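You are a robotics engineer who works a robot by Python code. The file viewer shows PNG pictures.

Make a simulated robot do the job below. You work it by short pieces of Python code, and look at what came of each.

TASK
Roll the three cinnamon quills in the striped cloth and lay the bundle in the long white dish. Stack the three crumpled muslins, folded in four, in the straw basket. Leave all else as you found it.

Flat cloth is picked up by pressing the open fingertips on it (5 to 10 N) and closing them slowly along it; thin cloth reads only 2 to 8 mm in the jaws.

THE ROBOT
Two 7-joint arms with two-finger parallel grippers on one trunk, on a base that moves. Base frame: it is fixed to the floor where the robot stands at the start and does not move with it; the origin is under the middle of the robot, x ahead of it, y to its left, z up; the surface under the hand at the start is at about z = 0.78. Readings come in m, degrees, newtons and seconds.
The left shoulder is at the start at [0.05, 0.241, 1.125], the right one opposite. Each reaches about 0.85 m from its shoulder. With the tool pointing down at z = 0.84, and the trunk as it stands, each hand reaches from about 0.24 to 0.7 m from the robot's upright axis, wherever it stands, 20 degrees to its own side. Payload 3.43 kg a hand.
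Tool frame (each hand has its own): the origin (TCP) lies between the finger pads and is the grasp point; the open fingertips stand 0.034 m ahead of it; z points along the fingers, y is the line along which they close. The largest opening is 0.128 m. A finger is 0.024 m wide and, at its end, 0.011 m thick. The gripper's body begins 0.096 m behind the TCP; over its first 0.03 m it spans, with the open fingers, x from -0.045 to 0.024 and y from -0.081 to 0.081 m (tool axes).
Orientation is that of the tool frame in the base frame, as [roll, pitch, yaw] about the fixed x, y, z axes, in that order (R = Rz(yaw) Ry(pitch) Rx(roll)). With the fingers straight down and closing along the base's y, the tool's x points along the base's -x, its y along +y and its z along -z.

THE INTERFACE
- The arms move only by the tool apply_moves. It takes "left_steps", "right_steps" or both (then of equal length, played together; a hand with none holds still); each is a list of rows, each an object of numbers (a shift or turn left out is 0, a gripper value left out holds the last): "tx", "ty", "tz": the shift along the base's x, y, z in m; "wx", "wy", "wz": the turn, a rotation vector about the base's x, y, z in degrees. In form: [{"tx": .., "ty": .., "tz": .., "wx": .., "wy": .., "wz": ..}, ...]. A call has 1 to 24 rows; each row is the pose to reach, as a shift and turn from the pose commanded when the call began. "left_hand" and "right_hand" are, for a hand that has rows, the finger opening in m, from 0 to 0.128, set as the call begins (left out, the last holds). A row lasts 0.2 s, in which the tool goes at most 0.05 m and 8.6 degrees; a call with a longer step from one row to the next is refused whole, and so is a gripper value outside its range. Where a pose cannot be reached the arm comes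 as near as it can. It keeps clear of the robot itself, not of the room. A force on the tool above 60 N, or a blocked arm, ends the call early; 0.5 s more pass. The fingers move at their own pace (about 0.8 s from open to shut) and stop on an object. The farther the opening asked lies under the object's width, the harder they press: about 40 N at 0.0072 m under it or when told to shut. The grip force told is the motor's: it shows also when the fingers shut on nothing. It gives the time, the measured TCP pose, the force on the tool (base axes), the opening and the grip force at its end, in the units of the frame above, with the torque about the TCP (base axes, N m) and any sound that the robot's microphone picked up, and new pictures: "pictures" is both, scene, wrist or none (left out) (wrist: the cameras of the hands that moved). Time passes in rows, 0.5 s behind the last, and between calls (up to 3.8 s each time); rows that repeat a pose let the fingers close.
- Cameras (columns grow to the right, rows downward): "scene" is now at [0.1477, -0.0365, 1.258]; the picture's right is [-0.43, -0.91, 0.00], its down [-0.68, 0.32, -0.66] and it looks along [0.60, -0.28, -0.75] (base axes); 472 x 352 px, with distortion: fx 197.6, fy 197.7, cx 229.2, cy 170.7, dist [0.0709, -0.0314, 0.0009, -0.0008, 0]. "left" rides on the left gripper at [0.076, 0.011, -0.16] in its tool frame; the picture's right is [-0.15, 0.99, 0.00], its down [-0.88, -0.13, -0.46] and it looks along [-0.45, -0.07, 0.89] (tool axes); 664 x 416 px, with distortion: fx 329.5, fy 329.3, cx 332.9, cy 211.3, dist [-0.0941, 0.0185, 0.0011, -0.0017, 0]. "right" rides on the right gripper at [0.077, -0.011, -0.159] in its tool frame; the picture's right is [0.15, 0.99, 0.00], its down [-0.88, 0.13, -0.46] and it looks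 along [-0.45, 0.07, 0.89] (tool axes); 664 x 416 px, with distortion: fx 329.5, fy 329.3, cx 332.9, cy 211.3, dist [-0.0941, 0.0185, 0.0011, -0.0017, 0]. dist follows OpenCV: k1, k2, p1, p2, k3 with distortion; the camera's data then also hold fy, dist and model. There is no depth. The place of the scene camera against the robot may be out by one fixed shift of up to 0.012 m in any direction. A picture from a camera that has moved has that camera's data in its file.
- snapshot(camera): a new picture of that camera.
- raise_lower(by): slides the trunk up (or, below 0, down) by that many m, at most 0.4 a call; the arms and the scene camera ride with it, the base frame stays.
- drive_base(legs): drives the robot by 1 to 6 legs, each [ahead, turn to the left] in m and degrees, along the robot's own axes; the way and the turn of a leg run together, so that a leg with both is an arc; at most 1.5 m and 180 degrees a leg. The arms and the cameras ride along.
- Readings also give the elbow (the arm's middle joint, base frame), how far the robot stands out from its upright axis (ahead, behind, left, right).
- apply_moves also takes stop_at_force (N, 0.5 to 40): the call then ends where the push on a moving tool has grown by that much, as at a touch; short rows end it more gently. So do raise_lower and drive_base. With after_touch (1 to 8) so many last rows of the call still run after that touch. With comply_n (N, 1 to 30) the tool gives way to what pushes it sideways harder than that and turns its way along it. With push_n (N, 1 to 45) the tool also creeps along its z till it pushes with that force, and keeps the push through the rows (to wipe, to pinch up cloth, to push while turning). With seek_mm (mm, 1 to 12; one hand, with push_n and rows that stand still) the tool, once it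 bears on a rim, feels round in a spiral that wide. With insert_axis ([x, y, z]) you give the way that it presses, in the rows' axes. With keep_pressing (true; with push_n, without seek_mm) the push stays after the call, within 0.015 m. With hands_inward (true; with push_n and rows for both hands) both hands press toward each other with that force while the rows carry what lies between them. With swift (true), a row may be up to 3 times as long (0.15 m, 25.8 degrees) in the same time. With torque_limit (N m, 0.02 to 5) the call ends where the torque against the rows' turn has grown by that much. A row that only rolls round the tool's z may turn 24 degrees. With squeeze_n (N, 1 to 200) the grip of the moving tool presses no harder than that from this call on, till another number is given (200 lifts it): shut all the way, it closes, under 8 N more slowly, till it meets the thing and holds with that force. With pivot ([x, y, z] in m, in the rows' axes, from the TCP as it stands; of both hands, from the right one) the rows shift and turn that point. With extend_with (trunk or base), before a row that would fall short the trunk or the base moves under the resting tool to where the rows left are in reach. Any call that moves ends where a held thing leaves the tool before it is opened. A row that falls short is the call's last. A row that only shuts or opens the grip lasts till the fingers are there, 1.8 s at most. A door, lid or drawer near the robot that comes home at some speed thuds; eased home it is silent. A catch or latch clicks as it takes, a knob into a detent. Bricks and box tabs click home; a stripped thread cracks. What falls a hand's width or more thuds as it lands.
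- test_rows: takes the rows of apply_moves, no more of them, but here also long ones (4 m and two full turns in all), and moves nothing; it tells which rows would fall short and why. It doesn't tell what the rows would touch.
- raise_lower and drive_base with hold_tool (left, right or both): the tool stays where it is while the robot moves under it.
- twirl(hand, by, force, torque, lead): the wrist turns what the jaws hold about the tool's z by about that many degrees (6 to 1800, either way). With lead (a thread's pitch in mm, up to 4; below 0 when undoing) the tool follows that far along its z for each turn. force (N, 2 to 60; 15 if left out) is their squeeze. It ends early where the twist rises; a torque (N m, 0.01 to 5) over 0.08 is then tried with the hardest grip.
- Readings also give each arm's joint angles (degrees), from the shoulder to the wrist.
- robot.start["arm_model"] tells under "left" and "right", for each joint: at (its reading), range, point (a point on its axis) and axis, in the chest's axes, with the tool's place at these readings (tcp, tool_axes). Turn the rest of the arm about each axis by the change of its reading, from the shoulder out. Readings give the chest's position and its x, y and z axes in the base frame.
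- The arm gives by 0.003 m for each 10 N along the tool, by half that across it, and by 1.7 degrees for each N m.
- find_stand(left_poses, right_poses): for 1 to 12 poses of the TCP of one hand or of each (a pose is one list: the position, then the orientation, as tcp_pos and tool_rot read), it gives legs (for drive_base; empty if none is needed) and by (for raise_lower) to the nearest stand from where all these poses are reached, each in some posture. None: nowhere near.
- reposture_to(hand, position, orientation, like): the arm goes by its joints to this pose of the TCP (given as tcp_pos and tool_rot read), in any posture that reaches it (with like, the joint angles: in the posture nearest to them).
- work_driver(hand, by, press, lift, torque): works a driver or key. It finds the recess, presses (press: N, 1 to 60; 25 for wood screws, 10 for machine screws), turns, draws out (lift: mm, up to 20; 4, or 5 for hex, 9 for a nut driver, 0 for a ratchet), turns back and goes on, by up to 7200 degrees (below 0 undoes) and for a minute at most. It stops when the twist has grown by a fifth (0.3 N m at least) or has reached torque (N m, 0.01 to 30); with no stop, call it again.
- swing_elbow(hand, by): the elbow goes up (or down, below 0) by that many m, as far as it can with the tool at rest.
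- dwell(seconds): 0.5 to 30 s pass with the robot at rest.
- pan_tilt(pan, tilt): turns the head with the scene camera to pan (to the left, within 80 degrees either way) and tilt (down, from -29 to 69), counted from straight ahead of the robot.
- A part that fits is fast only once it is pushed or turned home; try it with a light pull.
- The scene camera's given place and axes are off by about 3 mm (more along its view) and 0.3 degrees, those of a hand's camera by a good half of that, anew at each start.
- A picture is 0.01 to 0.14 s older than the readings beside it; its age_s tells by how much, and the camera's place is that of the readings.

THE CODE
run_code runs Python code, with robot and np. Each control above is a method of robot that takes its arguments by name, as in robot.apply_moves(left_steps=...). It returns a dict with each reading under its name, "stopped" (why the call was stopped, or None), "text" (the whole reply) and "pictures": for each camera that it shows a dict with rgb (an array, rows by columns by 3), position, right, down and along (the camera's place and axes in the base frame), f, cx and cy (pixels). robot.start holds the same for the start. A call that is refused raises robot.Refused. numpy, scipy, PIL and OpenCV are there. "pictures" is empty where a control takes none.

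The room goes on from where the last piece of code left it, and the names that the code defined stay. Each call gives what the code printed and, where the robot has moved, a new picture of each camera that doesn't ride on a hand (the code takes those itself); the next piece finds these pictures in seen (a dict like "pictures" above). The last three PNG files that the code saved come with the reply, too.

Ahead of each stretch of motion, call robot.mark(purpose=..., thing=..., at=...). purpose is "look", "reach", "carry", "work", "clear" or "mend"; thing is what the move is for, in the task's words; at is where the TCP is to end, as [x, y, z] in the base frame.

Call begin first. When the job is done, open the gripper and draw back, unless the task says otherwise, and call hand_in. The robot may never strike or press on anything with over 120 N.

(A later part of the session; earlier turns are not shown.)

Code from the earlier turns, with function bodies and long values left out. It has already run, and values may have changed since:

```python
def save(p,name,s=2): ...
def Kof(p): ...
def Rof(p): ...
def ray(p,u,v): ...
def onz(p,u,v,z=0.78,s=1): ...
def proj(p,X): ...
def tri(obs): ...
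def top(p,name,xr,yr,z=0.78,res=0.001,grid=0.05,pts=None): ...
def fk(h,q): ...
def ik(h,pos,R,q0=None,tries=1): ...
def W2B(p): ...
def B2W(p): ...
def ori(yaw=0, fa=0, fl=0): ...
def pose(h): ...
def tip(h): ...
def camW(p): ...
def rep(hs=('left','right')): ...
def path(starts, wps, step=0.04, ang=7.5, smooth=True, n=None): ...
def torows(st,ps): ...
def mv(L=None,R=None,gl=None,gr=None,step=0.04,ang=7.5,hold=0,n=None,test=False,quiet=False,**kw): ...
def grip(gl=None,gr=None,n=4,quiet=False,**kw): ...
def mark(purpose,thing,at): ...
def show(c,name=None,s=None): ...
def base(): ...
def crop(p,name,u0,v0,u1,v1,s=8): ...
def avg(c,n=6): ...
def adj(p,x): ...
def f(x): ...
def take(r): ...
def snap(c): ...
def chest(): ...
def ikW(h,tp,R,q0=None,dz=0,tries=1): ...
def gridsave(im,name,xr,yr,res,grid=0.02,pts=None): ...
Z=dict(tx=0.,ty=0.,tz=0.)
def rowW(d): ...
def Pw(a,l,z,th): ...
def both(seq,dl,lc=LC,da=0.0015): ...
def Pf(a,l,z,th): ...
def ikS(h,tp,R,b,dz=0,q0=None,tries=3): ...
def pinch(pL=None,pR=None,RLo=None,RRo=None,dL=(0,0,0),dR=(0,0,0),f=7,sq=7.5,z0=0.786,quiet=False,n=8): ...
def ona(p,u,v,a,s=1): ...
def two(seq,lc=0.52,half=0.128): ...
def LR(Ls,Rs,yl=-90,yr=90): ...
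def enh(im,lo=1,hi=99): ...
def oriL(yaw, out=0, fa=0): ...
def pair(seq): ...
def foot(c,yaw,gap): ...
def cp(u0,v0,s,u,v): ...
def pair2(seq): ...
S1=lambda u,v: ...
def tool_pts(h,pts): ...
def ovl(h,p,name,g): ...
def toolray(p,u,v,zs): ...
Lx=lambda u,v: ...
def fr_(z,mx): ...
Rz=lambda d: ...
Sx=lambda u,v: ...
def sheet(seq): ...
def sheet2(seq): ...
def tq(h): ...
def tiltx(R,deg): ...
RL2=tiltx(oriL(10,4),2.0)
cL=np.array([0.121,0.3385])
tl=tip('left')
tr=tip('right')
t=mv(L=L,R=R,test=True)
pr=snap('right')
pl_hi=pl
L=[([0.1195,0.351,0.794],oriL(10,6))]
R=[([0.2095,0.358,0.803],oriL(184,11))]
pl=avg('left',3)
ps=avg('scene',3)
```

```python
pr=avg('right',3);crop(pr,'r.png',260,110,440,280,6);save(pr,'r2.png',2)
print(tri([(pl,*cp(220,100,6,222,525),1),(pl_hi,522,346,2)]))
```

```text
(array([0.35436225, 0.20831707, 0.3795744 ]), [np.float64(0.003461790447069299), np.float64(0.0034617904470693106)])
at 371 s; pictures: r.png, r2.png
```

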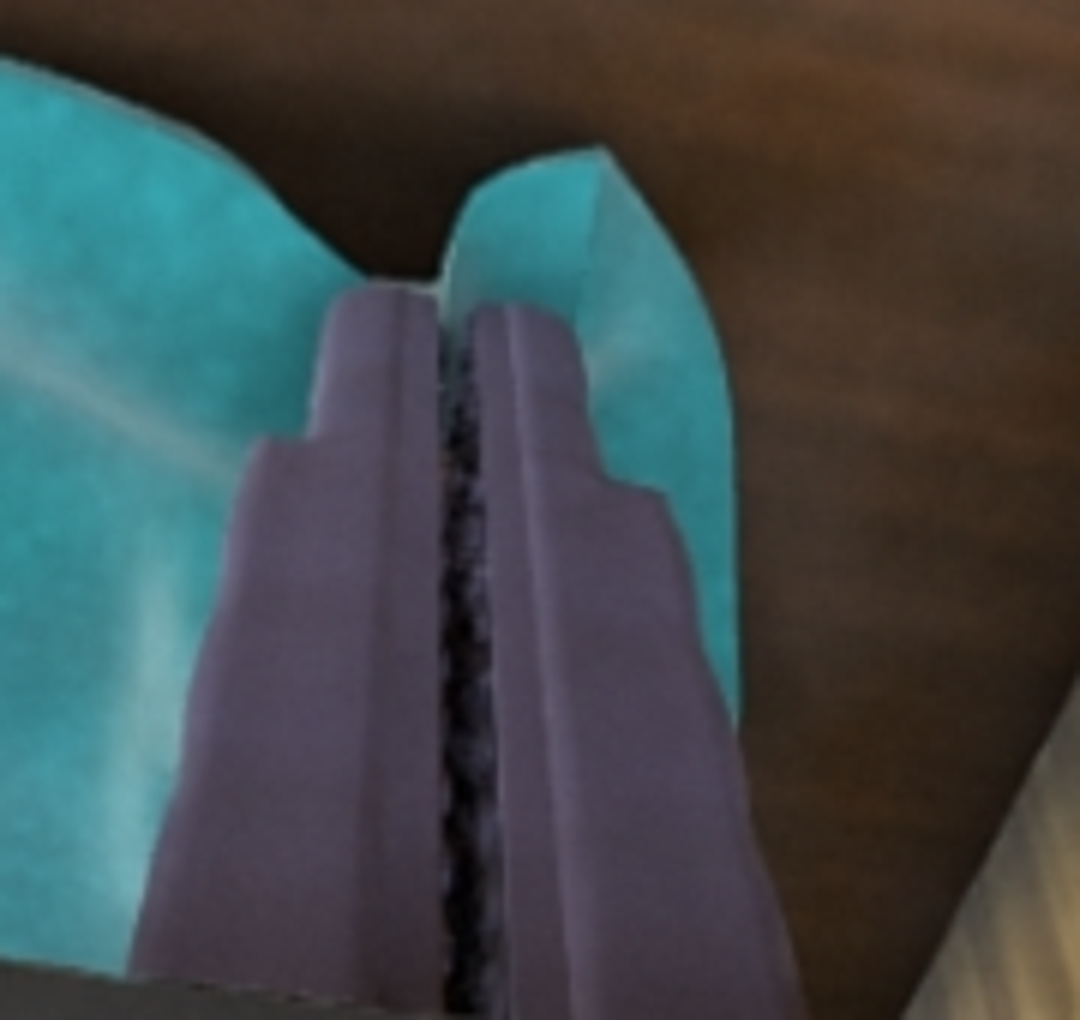

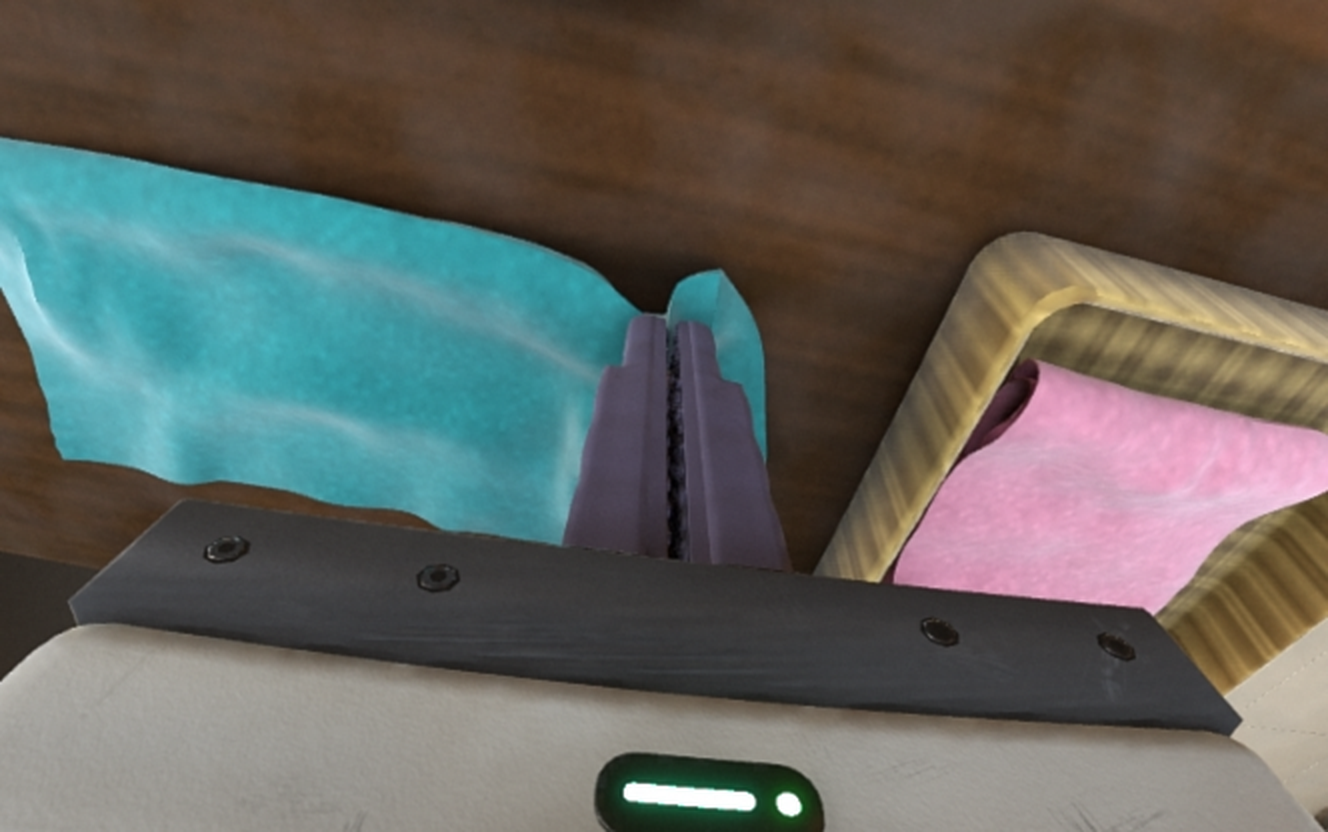

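```python
RL3=tiltx(oriL(20,5),2.2);nn=RL3[:2,1]/np.linalg.norm(RL3[:2,1])
cL=np.array([0.134,0.3235]);tr=tip('right');RR3=oriL(194,14)
t=mv(L=[([0.126,0.338,0.803],oriL(15,6)),([cL[0],cL[1],0.80],RL3),([cL[0],cL[1],0.782],RL3),([cL[0]+nn[0]*0.027,cL[1]+nn[1]*0.027,0.782],RL3)],R=[(tr+[0.002,0,0],RR3)]*4,test=True,step=0.01)
if 'every row' in t['text']:
    mv(L=[([0.121,0.349,0.803],oriL(12,6)),([0.127,0.337,0.805],oriL(16,6)),([cL[0],cL[1],0.803],RL3)],R=[(tr+[0.001,0,0],oriL(188,13)),(tr+[0.002,0,0],RR3),(tr+[0.002,0,0],RR3)],gl=0.064,step=0.012,ang=4)
    pl=avg('left',3);top(pl,'t.png',(0.05,0.25),(0.24,0.44),z=0.783,res=0.00025,grid=0.02,pts=foot(cL,20,0.064));crop(pl,'l.png',200,90,440,280,5)
```

```text
9 rows every row is in reach
t 372.1 stopped: None
left tcp [0.1304 0.3209 0.8367] tip [0.1328 0.3231 0.8029] z [ 0.07  0.07 -1.  ] y [-0.35  0.94  0.04] F [ 2.   2.2 -0.7] gap 0.0639 gf 0.1 q [85.6, -0.3, -96.2, 93.6, 81.5, -88.2, 113.0]
right tcp [0.2193 0.3596 0.8365] tip [0.2114 0.3577 0.8035] z [-0.23 -0.05 -0.97] y [ 0.24 -0.97 -0.01] F [-1.  -0.3  0.4] gap 0.0019 gf 20.7 q [93.5, 7.2, -108.3, 70.0, 110.3, -83.7, -133.4]
  > left joints allow a turn about the tool's z of: [280.0, -60.0]
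  > right joints allow a turn about the tool's z of: [320.0, -40.0]
at 372 s; pictures: scene, t.png, l.png
```

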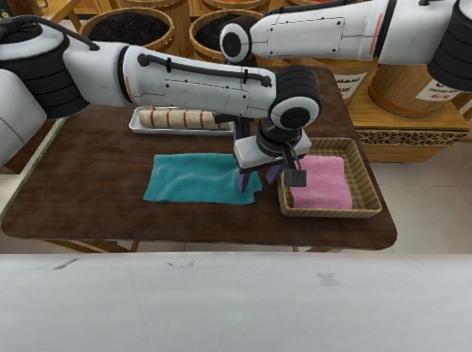

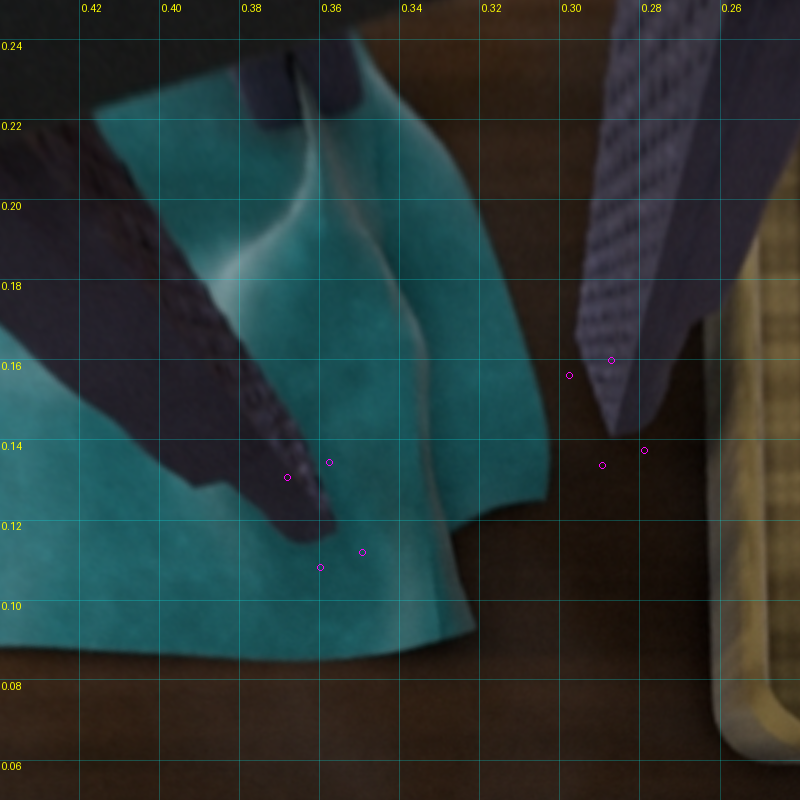

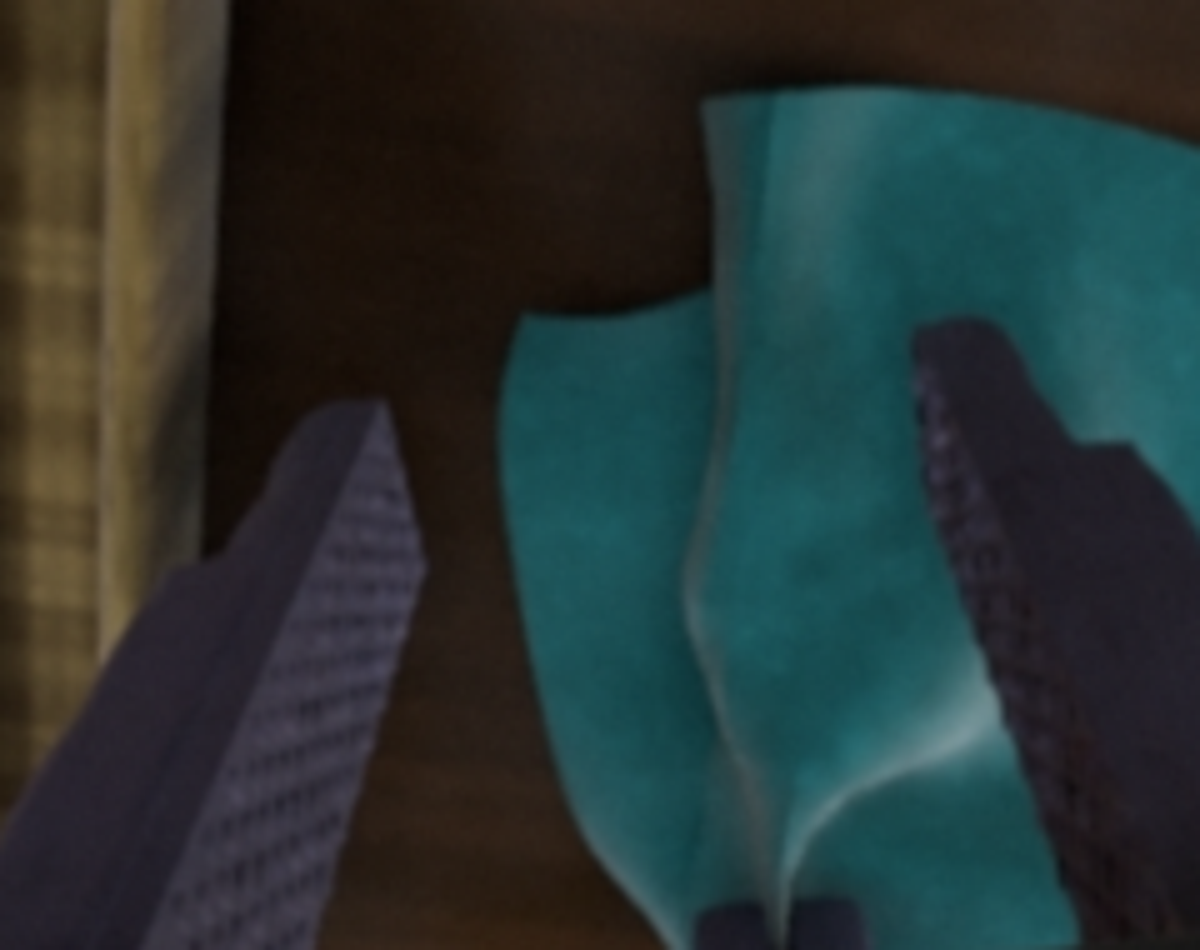

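```python
cL=np.array([0.1326,0.3273])
mv(L=[([cL[0],cL[1],0.786],RL3)],gl=0.056,step=0.01,quiet=True)
take(robot.apply_moves(push_n=8,keep_pressing=True,left_steps=[Z]*4));rep(['left'])
pl=avg('left',2);crop(pl,'l0.png',200,90,440,280,5)
fr=[0,0.3,0.6,0.85,1,1,1,1]
take(robot.apply_moves(push_n=8,squeeze_n=20,left_steps=[rowW(np.r_[nn*0.024*k,0]) for k in fr],left_hand=0.0));rep(['left'])
pl=avg('left',2);crop(pl,'l.png',200,90,440,280,5)
```

```text
t 374.1 stopped: None
left tcp [0.1312 0.3256 0.8159] tip [0.1336 0.3275 0.782 ] z [ 0.07  0.06 -1.  ] y [-0.34  0.94  0.03] F [-0.4  2.7  8.3] gap 0.0556 gf 0.0 q [83.4, 0.8, -97.8, 94.0, 78.9, -86.1, 112.8]
  > left joints allow a turn about the tool's z of: [280.0, -60.0]
t 378.5 stopped: None
left tcp [0.1243 0.3462 0.8165] tip [0.1269 0.3482 0.7827] z [ 0.08  0.06 -1.  ] y [-0.34  0.94  0.03] F [2.9 0.  8.1] gap 0.0032 gf 20.5 q [83.5, 4.5, -98.0, 99.2, 78.1, -86.4, 114.2]
  > left joints allow a turn about the tool's z of: [280.0, -60.0]
at 379 s; pictures: scene, l0.png, l.png
```

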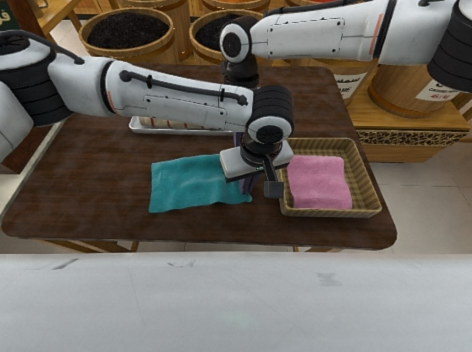

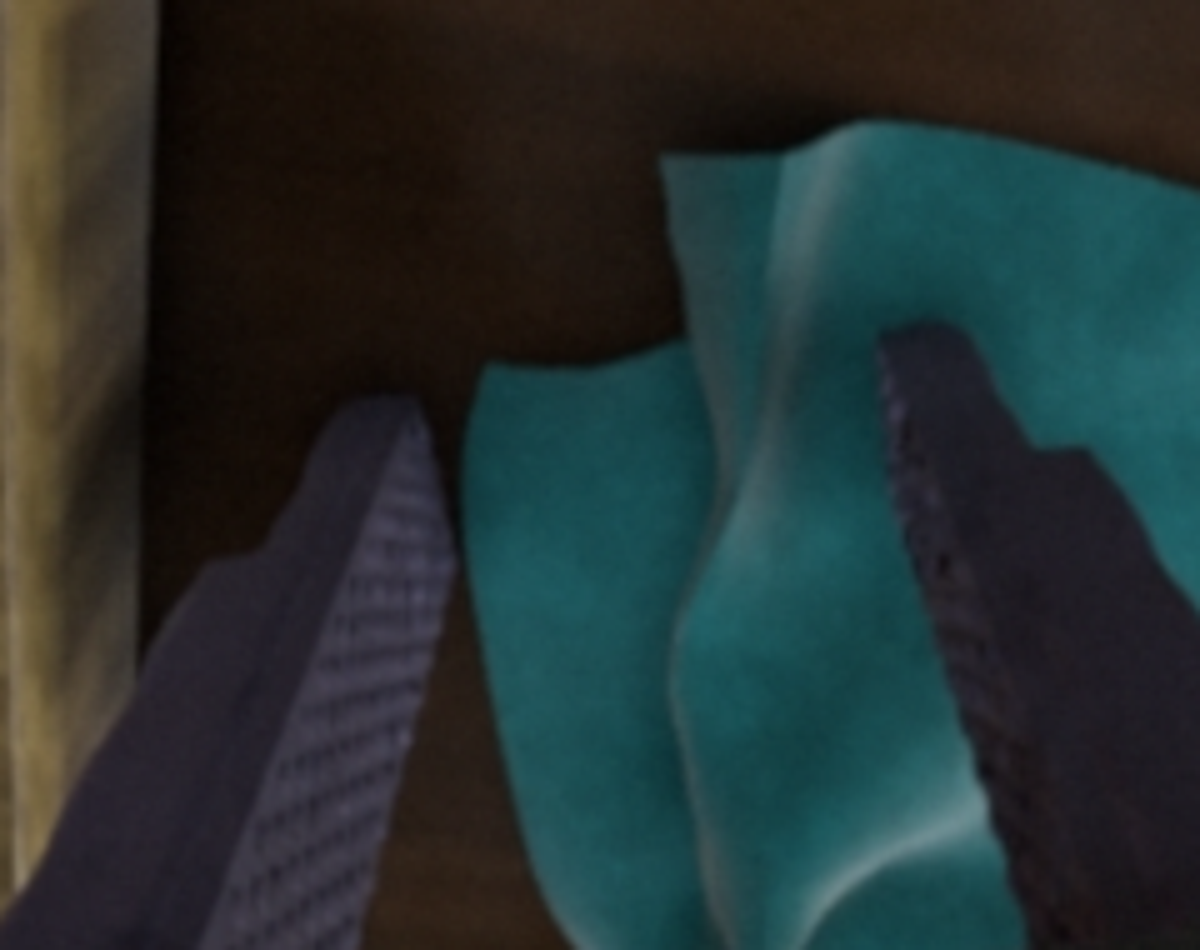

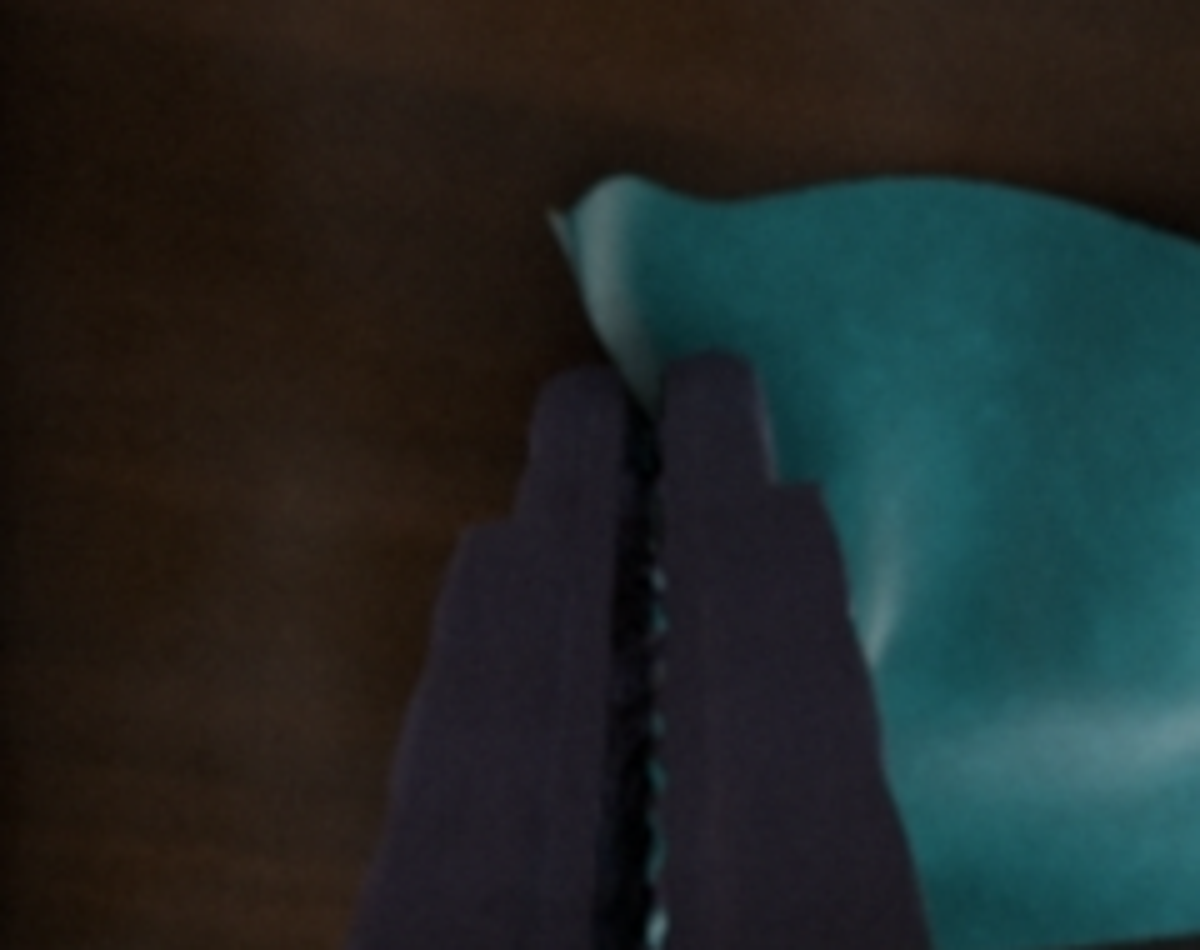

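```python
tl=tip('left');tr=tip('right')
mark('work','teal muslin: lift the folded strip',tl+[0,0.012,0.07])
L=[([tl[0]-0.006,tl[1]+0.014,0.855],oriL(12,9))];R=[([tr[0],tr[1]+0.012,0.855],oriL(190,12))]
t=mv(L=L,R=R,test=True)
mv(L=L,R=R,step=0.02)
pl=snap('left');pr=snap('right');save(pl,'l.png',2);save(pr,'r.png',2)
```

```text
2 rows every row is in reach
t 380.0 stopped: None
left tcp [0.1155 0.3639 0.8849] tip [0.1205 0.3652 0.8513] z [ 0.15  0.04 -0.99] y [-0.21  0.98  0.01] F [ 3.1  0.8 -2.4] gap 0.003 gf 20.5 q [90.4, 9.0, -92.5, 109.6, 81.5, -91.1, 110.8]
right tcp [0.2184 0.3714 0.8883] tip [0.2113 0.3702 0.8551] z [-0.21 -0.04 -0.98] y [ 0.18 -0.98 -0.  ] F [-4.  -0.7 -0.1] gap 0.0019 gf 20.8 q [99.0, 7.3, -106.1, 72.4, 113.1, -86.0, -127.3]
  > left joints allow a turn about the tool's z of: [280.0, -70.0]
  > right joints allow a turn about the tool's z of: [320.0, -40.0]
at 380 s; pictures: scene, l.png, r.png
```

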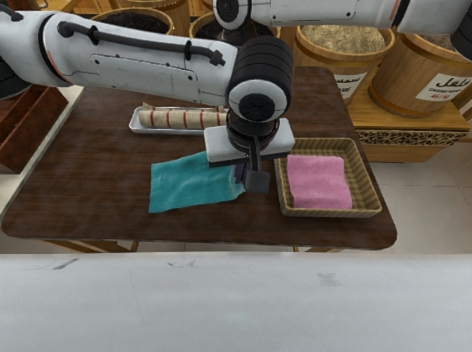

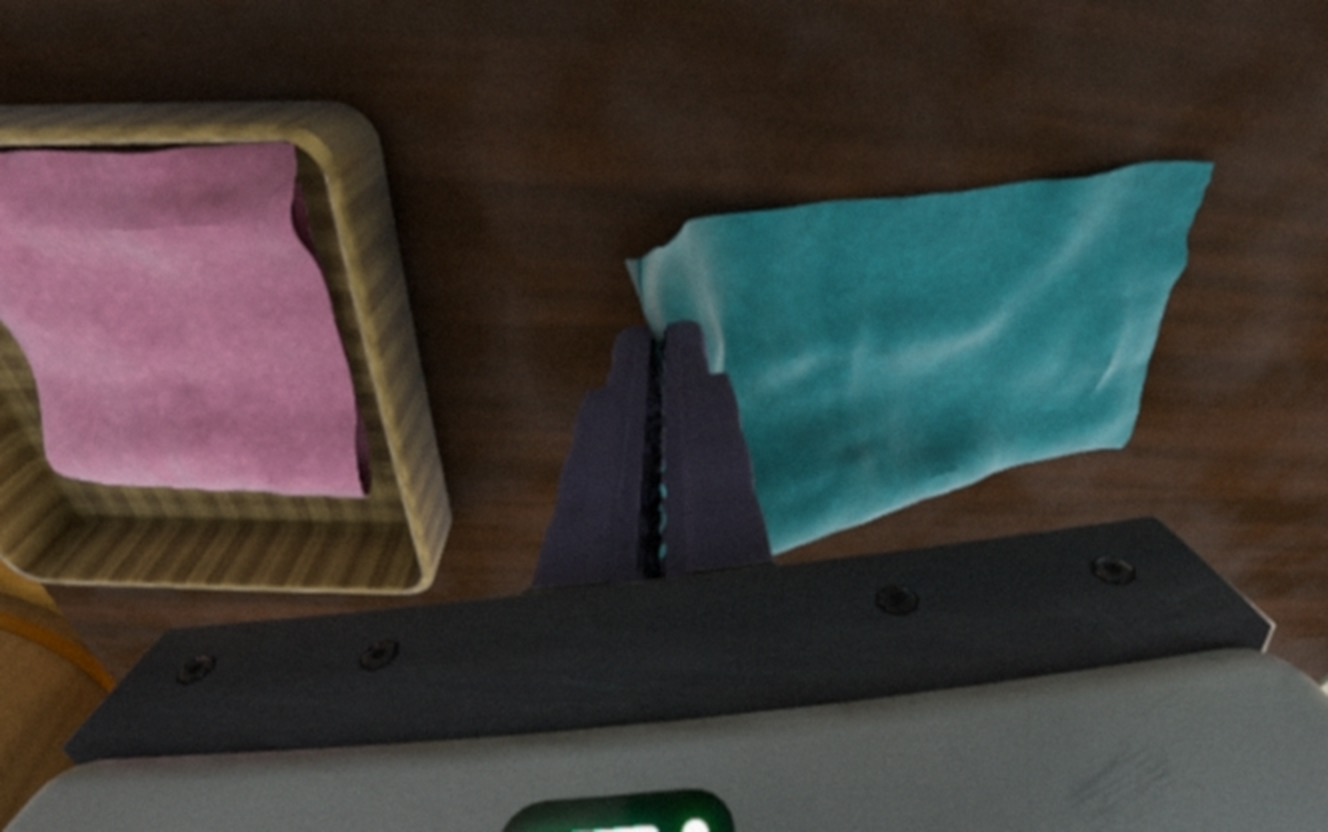

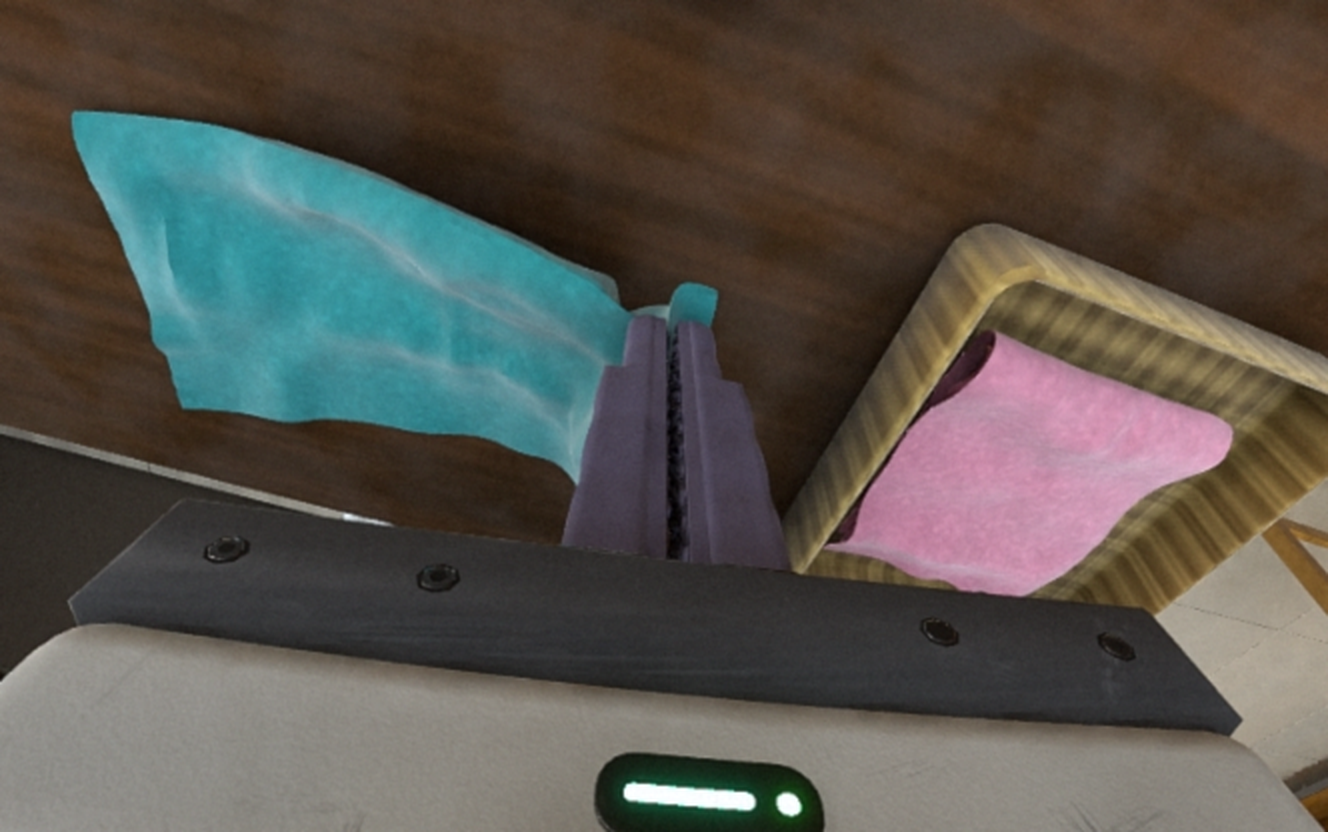

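```python
seqA=[(0.168,0.39,0.95,182,0.044,11,0),(0.168,0.39,1.045,172,0.044,12,0),(0.16,0.36,1.09,140,0.044,13,0),(0.12,0.27,1.095,105,0.044,13,0),(0.06,0.155,1.09,90,0.044,13,0)]
L,R=pair(seqA);t=mv(L=L,R=R,test=True)
if 'every row' in t['text']:
    mark('carry','teal muslin to the straw basket',[0.06,0.2,1.09])
    mv(L=L,R=R,step=0.035,ang=7)
```

```text
19 rows every row is in reach
t 384.6 stopped: None
left tcp [0.0592 0.2055 1.1229] tip [0.0591 0.1979 1.0898] z [-0.   -0.22 -0.97] y [ 1.  0. -0.] F [ 0.5  3.2 -0.2] gap 0.003 gf 20.9 q [111.1, -12.7, -67.6, 79.2, 106.6, -97.2, 7.1]
right tcp [0.06   0.1025 1.1235] tip [0.06   0.1103 1.0904] z [-0.    0.23 -0.97] y [-1. -0. -0.] F [-1.2  0.3 -0.2] gap 0.0019 gf 20.6 q [147.4, 73.2, -106.8, 119.2, 132.5, -104.0, -34.2]
  > left joints allow a turn about the tool's z of: [180.0, -180.0]
  > right joints allow a turn about the tool's z of: [210.0, -140.0]
at 385 s; pictures: scene
```

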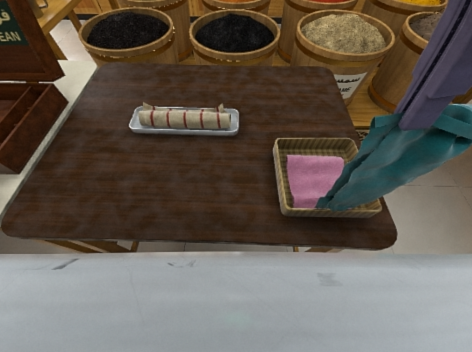

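```python
ps=snap('scene');pl=snap('left');pr=snap('right');crop(ps,'s.png',270,70,472,250,5);crop(pl,'l.png',240,0,440,200,5);crop(pr,'r.png',240,20,440,200,5)
```

```text
at 386 s; pictures: s.png, l.png, r.png
```

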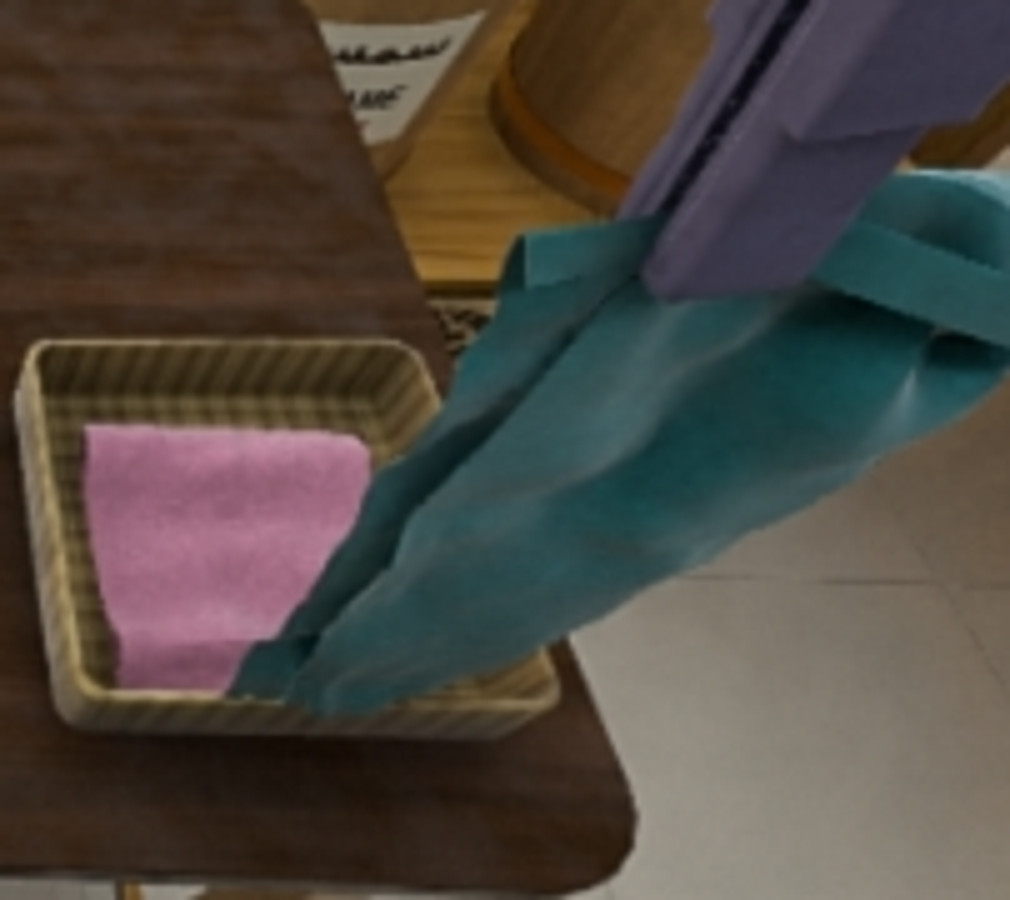

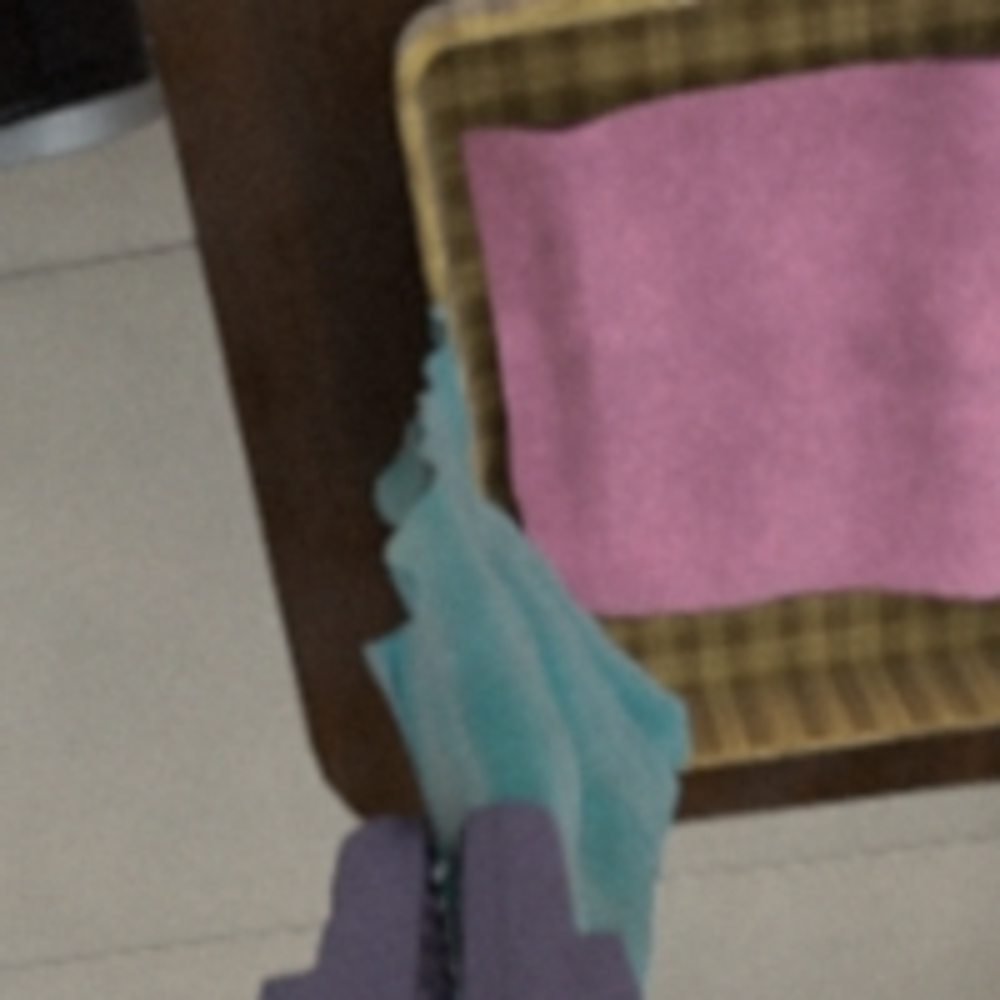

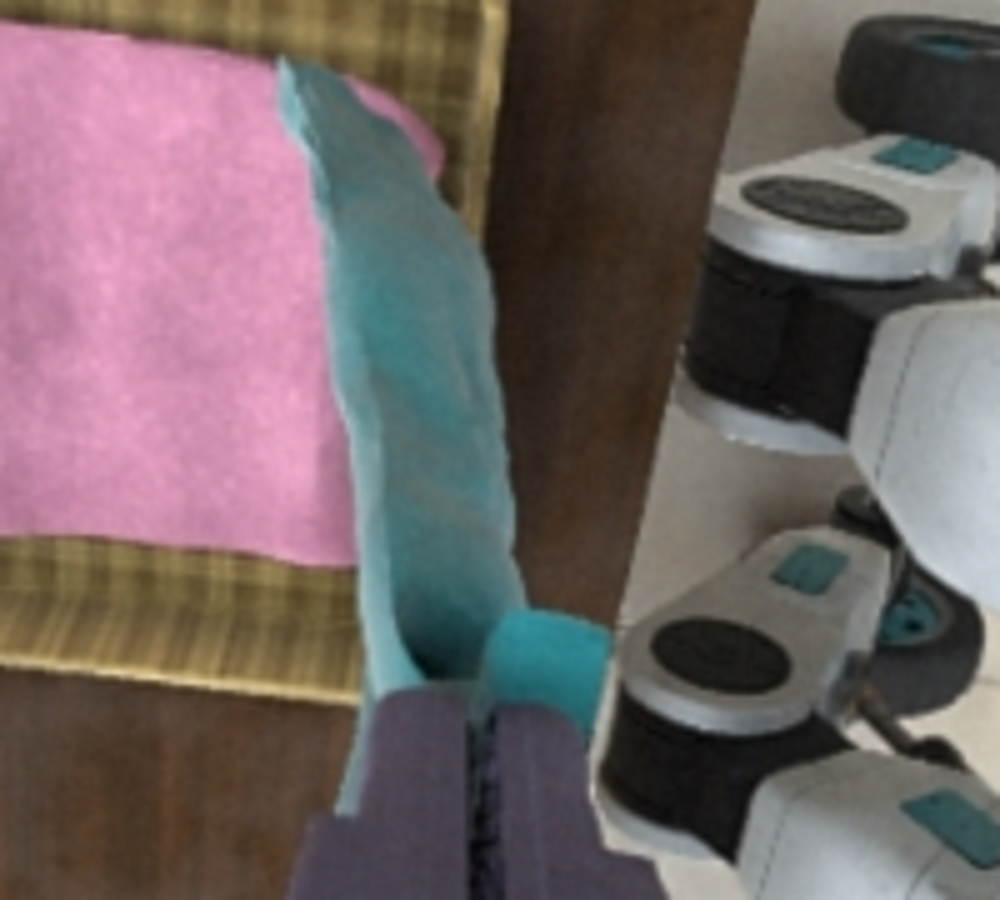

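```python
Sx=lambda u,v:(ps,*cp(270,70,5,u,v),1);Lx=lambda u,v:(pl,*cp(240,0,5,u,v),1);Rx=lambda u,v:(pr,*cp(240,20,5,u,v),1)
print('top corner',tri([Sx(226,695),Lx(440,305)]));print('bot corner',tri([Sx(285,697),Lx(385,490)]),tri([Sx(330,715),Lx(385,520)]))
for u,v in[(450,690),(500,665),(540,650),(600,615)]: print('C',tri([Sx(u,v),Rx(285,55)]))
print([onz(pr,*cp(240,20,5,285,55),z).round(3) for z in(0.84,0.86,0.88)])
```

```text
top corner (array([0.05929687, 0.20257119, 0.83690217]), [np.float64(0.0005215744488526649), np.float64(0.0005215744488526069)])
bot corner (array([0.04384075, 0.18335544, 0.87305342]), [np.float64(0.011162523283078027), np.float64(0.011162523283077963)]) (array([0.04092343, 0.1675943 , 0.8635149 ]), [np.float64(0.006762581808420139), np.float64(0.006762581808420046)])
C (array([0.10151395, 0.08006048, 0.78999773]), [np.float64(0.01741389808549632), np.float64(0.017413898085496277)])
C (array([0.10021232, 0.07446008, 0.82056523]), [np.float64(0.01567969724355596), np.float64(0.01567969724355598)])
C (array([0.09847307, 0.07039414, 0.8413809 ]), [np.float64(0.015375655983177992), np.float64(0.015375655983177973)])
C (array([0.09796368, 0.0649847 , 0.87260861]), [np.float64(0.01273931121963922), np.float64(0.012739311219639185)])
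[array([0.113, 0.076, 0.84 ]), array([0.111, 0.072, 0.86 ]), array([0.109, 0.068, 0.88 ])]
at 386 s; pictures: none, as the robot has not moved
```

```python
seq=[(0.028,0.155,1.085,78,0.044,13,0,0.009),(0.022,0.155,1.055,78,0.044,13,0,0.009),(0.085,0.155,1.015,84,0.044,13,0,0.009),(0.145,0.155,0.972,90,0.044,13,0,0.009),(0.195,0.155,0.94,90,0.044,13,0,0.009),(0.222,0.155,0.926,90,0.044,13,0,0.009)]
L,R=pair2(seq);t=mv(L=L,R=R,test=True,step=0.02)
if 'every row' in t['text']:
    mark('work','teal muslin: lay the first half in the basket',[0.222,0.2,0.93])
    mv(L=L,R=R,step=0.018)
    ps=avg('scene',2);crop(ps,'s.png',250,80,430,240,6);pl=snap('left');save(pl,'l.png',2);pr=snap('right');save(pr,'r.png',2)
```

```text
17 rows every row is in reach
t 390.5 stopped: None
left tcp [0.2212 0.2074 0.963 ] tip [0.2213 0.1997 0.9299] z [ 0.   -0.23 -0.97] y [1. 0. 0.] F [-0.3  0.9 -1.2] gap 0.003 gf 20.9 q [95.8, -13.6, -85.3, 57.1, 97.4, -83.6, -20.6]
right tcp [0.222  0.1043 0.9541] tip [0.2219 0.1118 0.9209] z [-0.    0.22 -0.98] y [-1.    0.01  0.01] F [-2.   0.2  0.8] gap 0.0019 gf 20.7 q [120.8, 59.2, -120.3, 100.7, 114.8, -76.5, -52.7]
  > left joints allow a turn about the tool's z of: [150.0, -190.0]
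  > right joints allow a turn about the tool's z of: [230.0, -120.0]
at 391 s; pictures: scene, s.png, l.png, r.png
```

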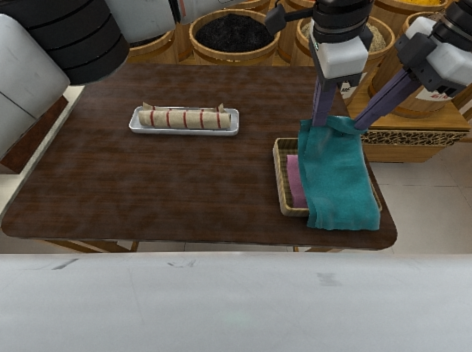

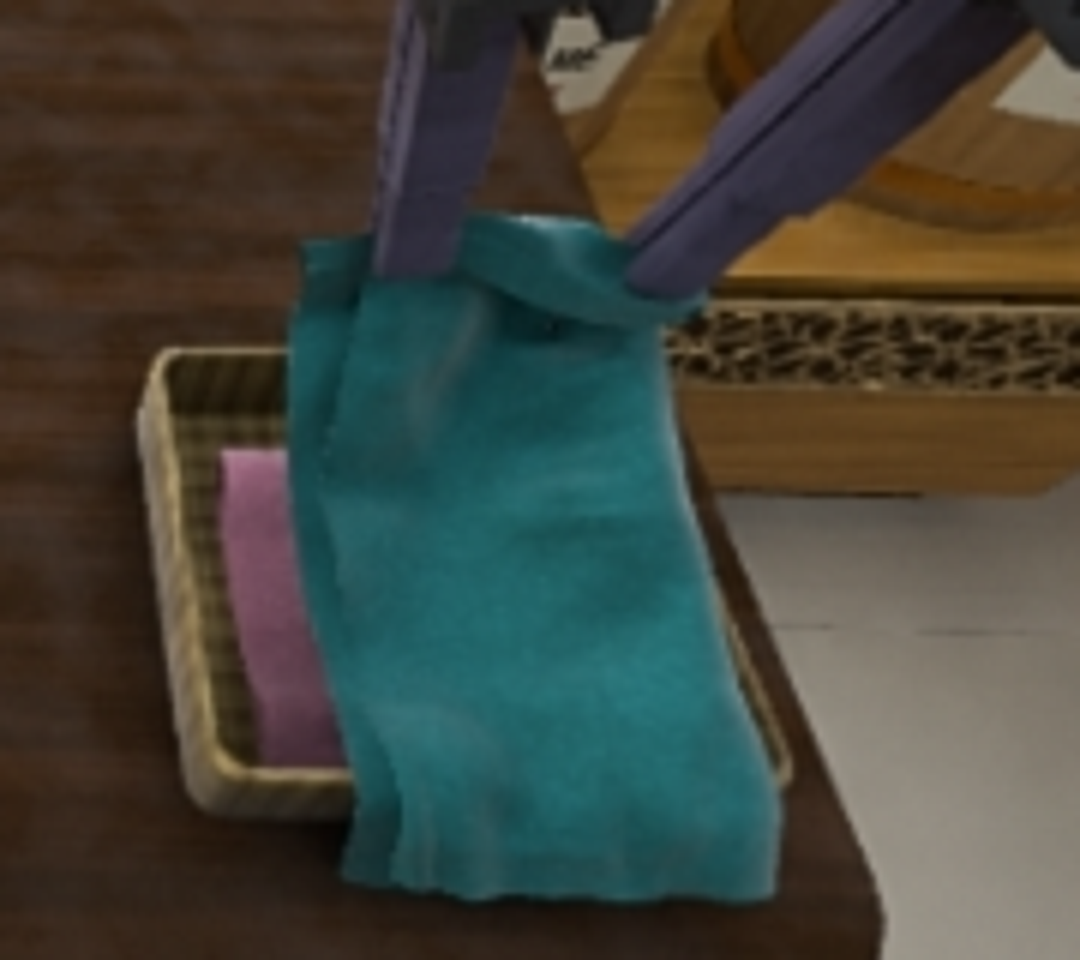

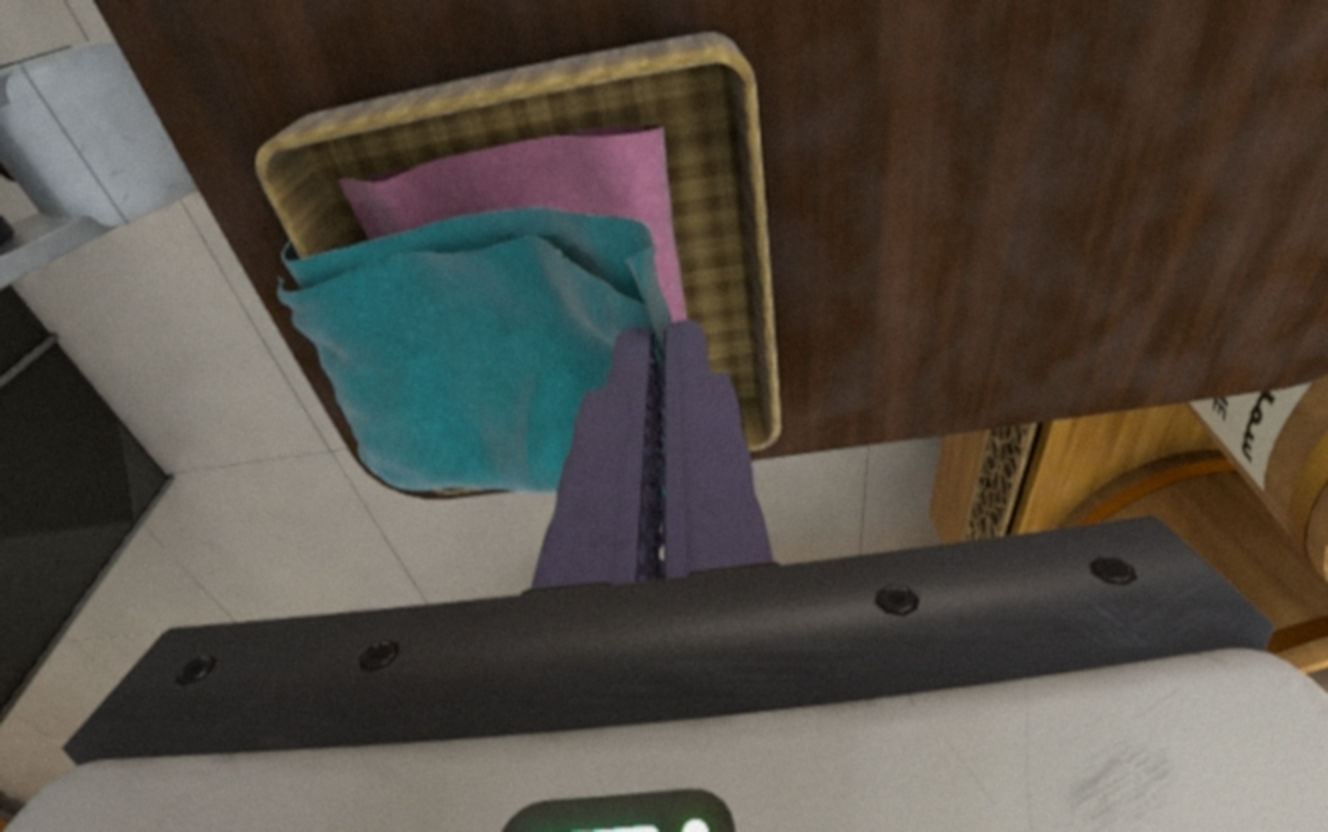

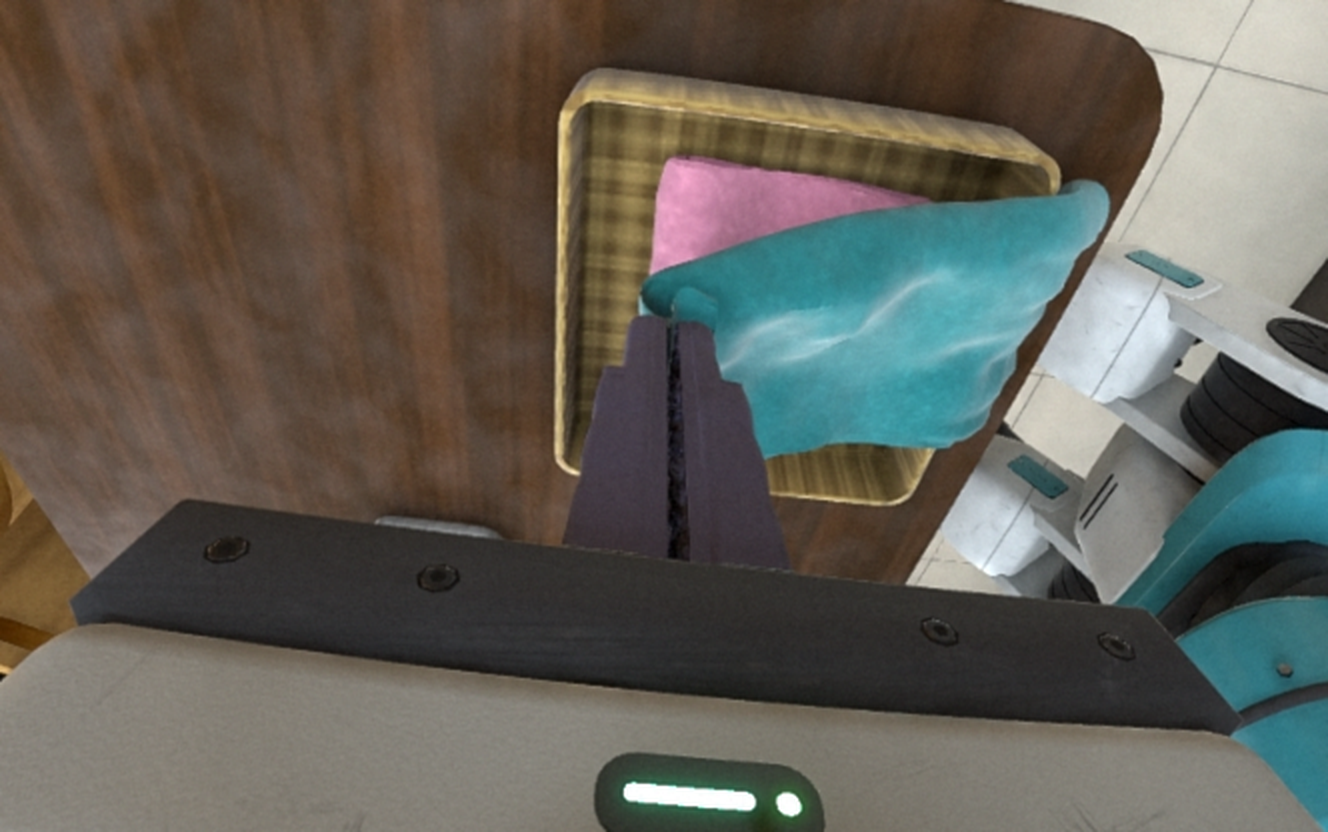

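```python
seq=[(0.24,0.170,0.92,86,0.044,13,8,0.009),(0.258,0.176,0.915,84,0.044,13,14,0.009)]
L,R=pair2(seq);t=mv(L=L,R=R,test=True,step=0.02)
if 'every row' in t['text']:
    mv(L=L,R=R,step=0.01,ang=4)
    ps=avg('scene',2);crop(ps,'s.png',250,80,430,240,6);pl=snap('left');save(pl,'l.png',2);pr=snap('right');save(pr,'r.png',2)
```

```text
4 rows every row is in reach
t 392.5 stopped: None
left tcp [0.2561 0.2274 0.9517] tip [0.2633 0.2198 0.9193] z [ 0.21 -0.22 -0.95] y [ 0.97 -0.11  0.24] F [ 0.6  0.9 -0.4] gap 0.003 gf 20.0 q [96.9, -8.1, -90.3, 67.2, 88.6, -75.6, -23.3]
right tcp [0.2453 0.1243 0.9431] tip [0.2542 0.1318 0.9112] z [ 0.26  0.22 -0.94] y [-0.96  0.1  -0.25] F [-2.3  0.5 -2.2] gap 0.0019 gf 20.3 q [120.7, 62.8, -120.9, 111.8, 98.9, -62.2, -38.8]
  > left joints allow a turn about the tool's z of: [140.0, -190.0]
  > right joints allow a turn about the tool's z of: [210.0, -130.0]
at 393 s; pictures: scene, s.png, l.png, r.png
```

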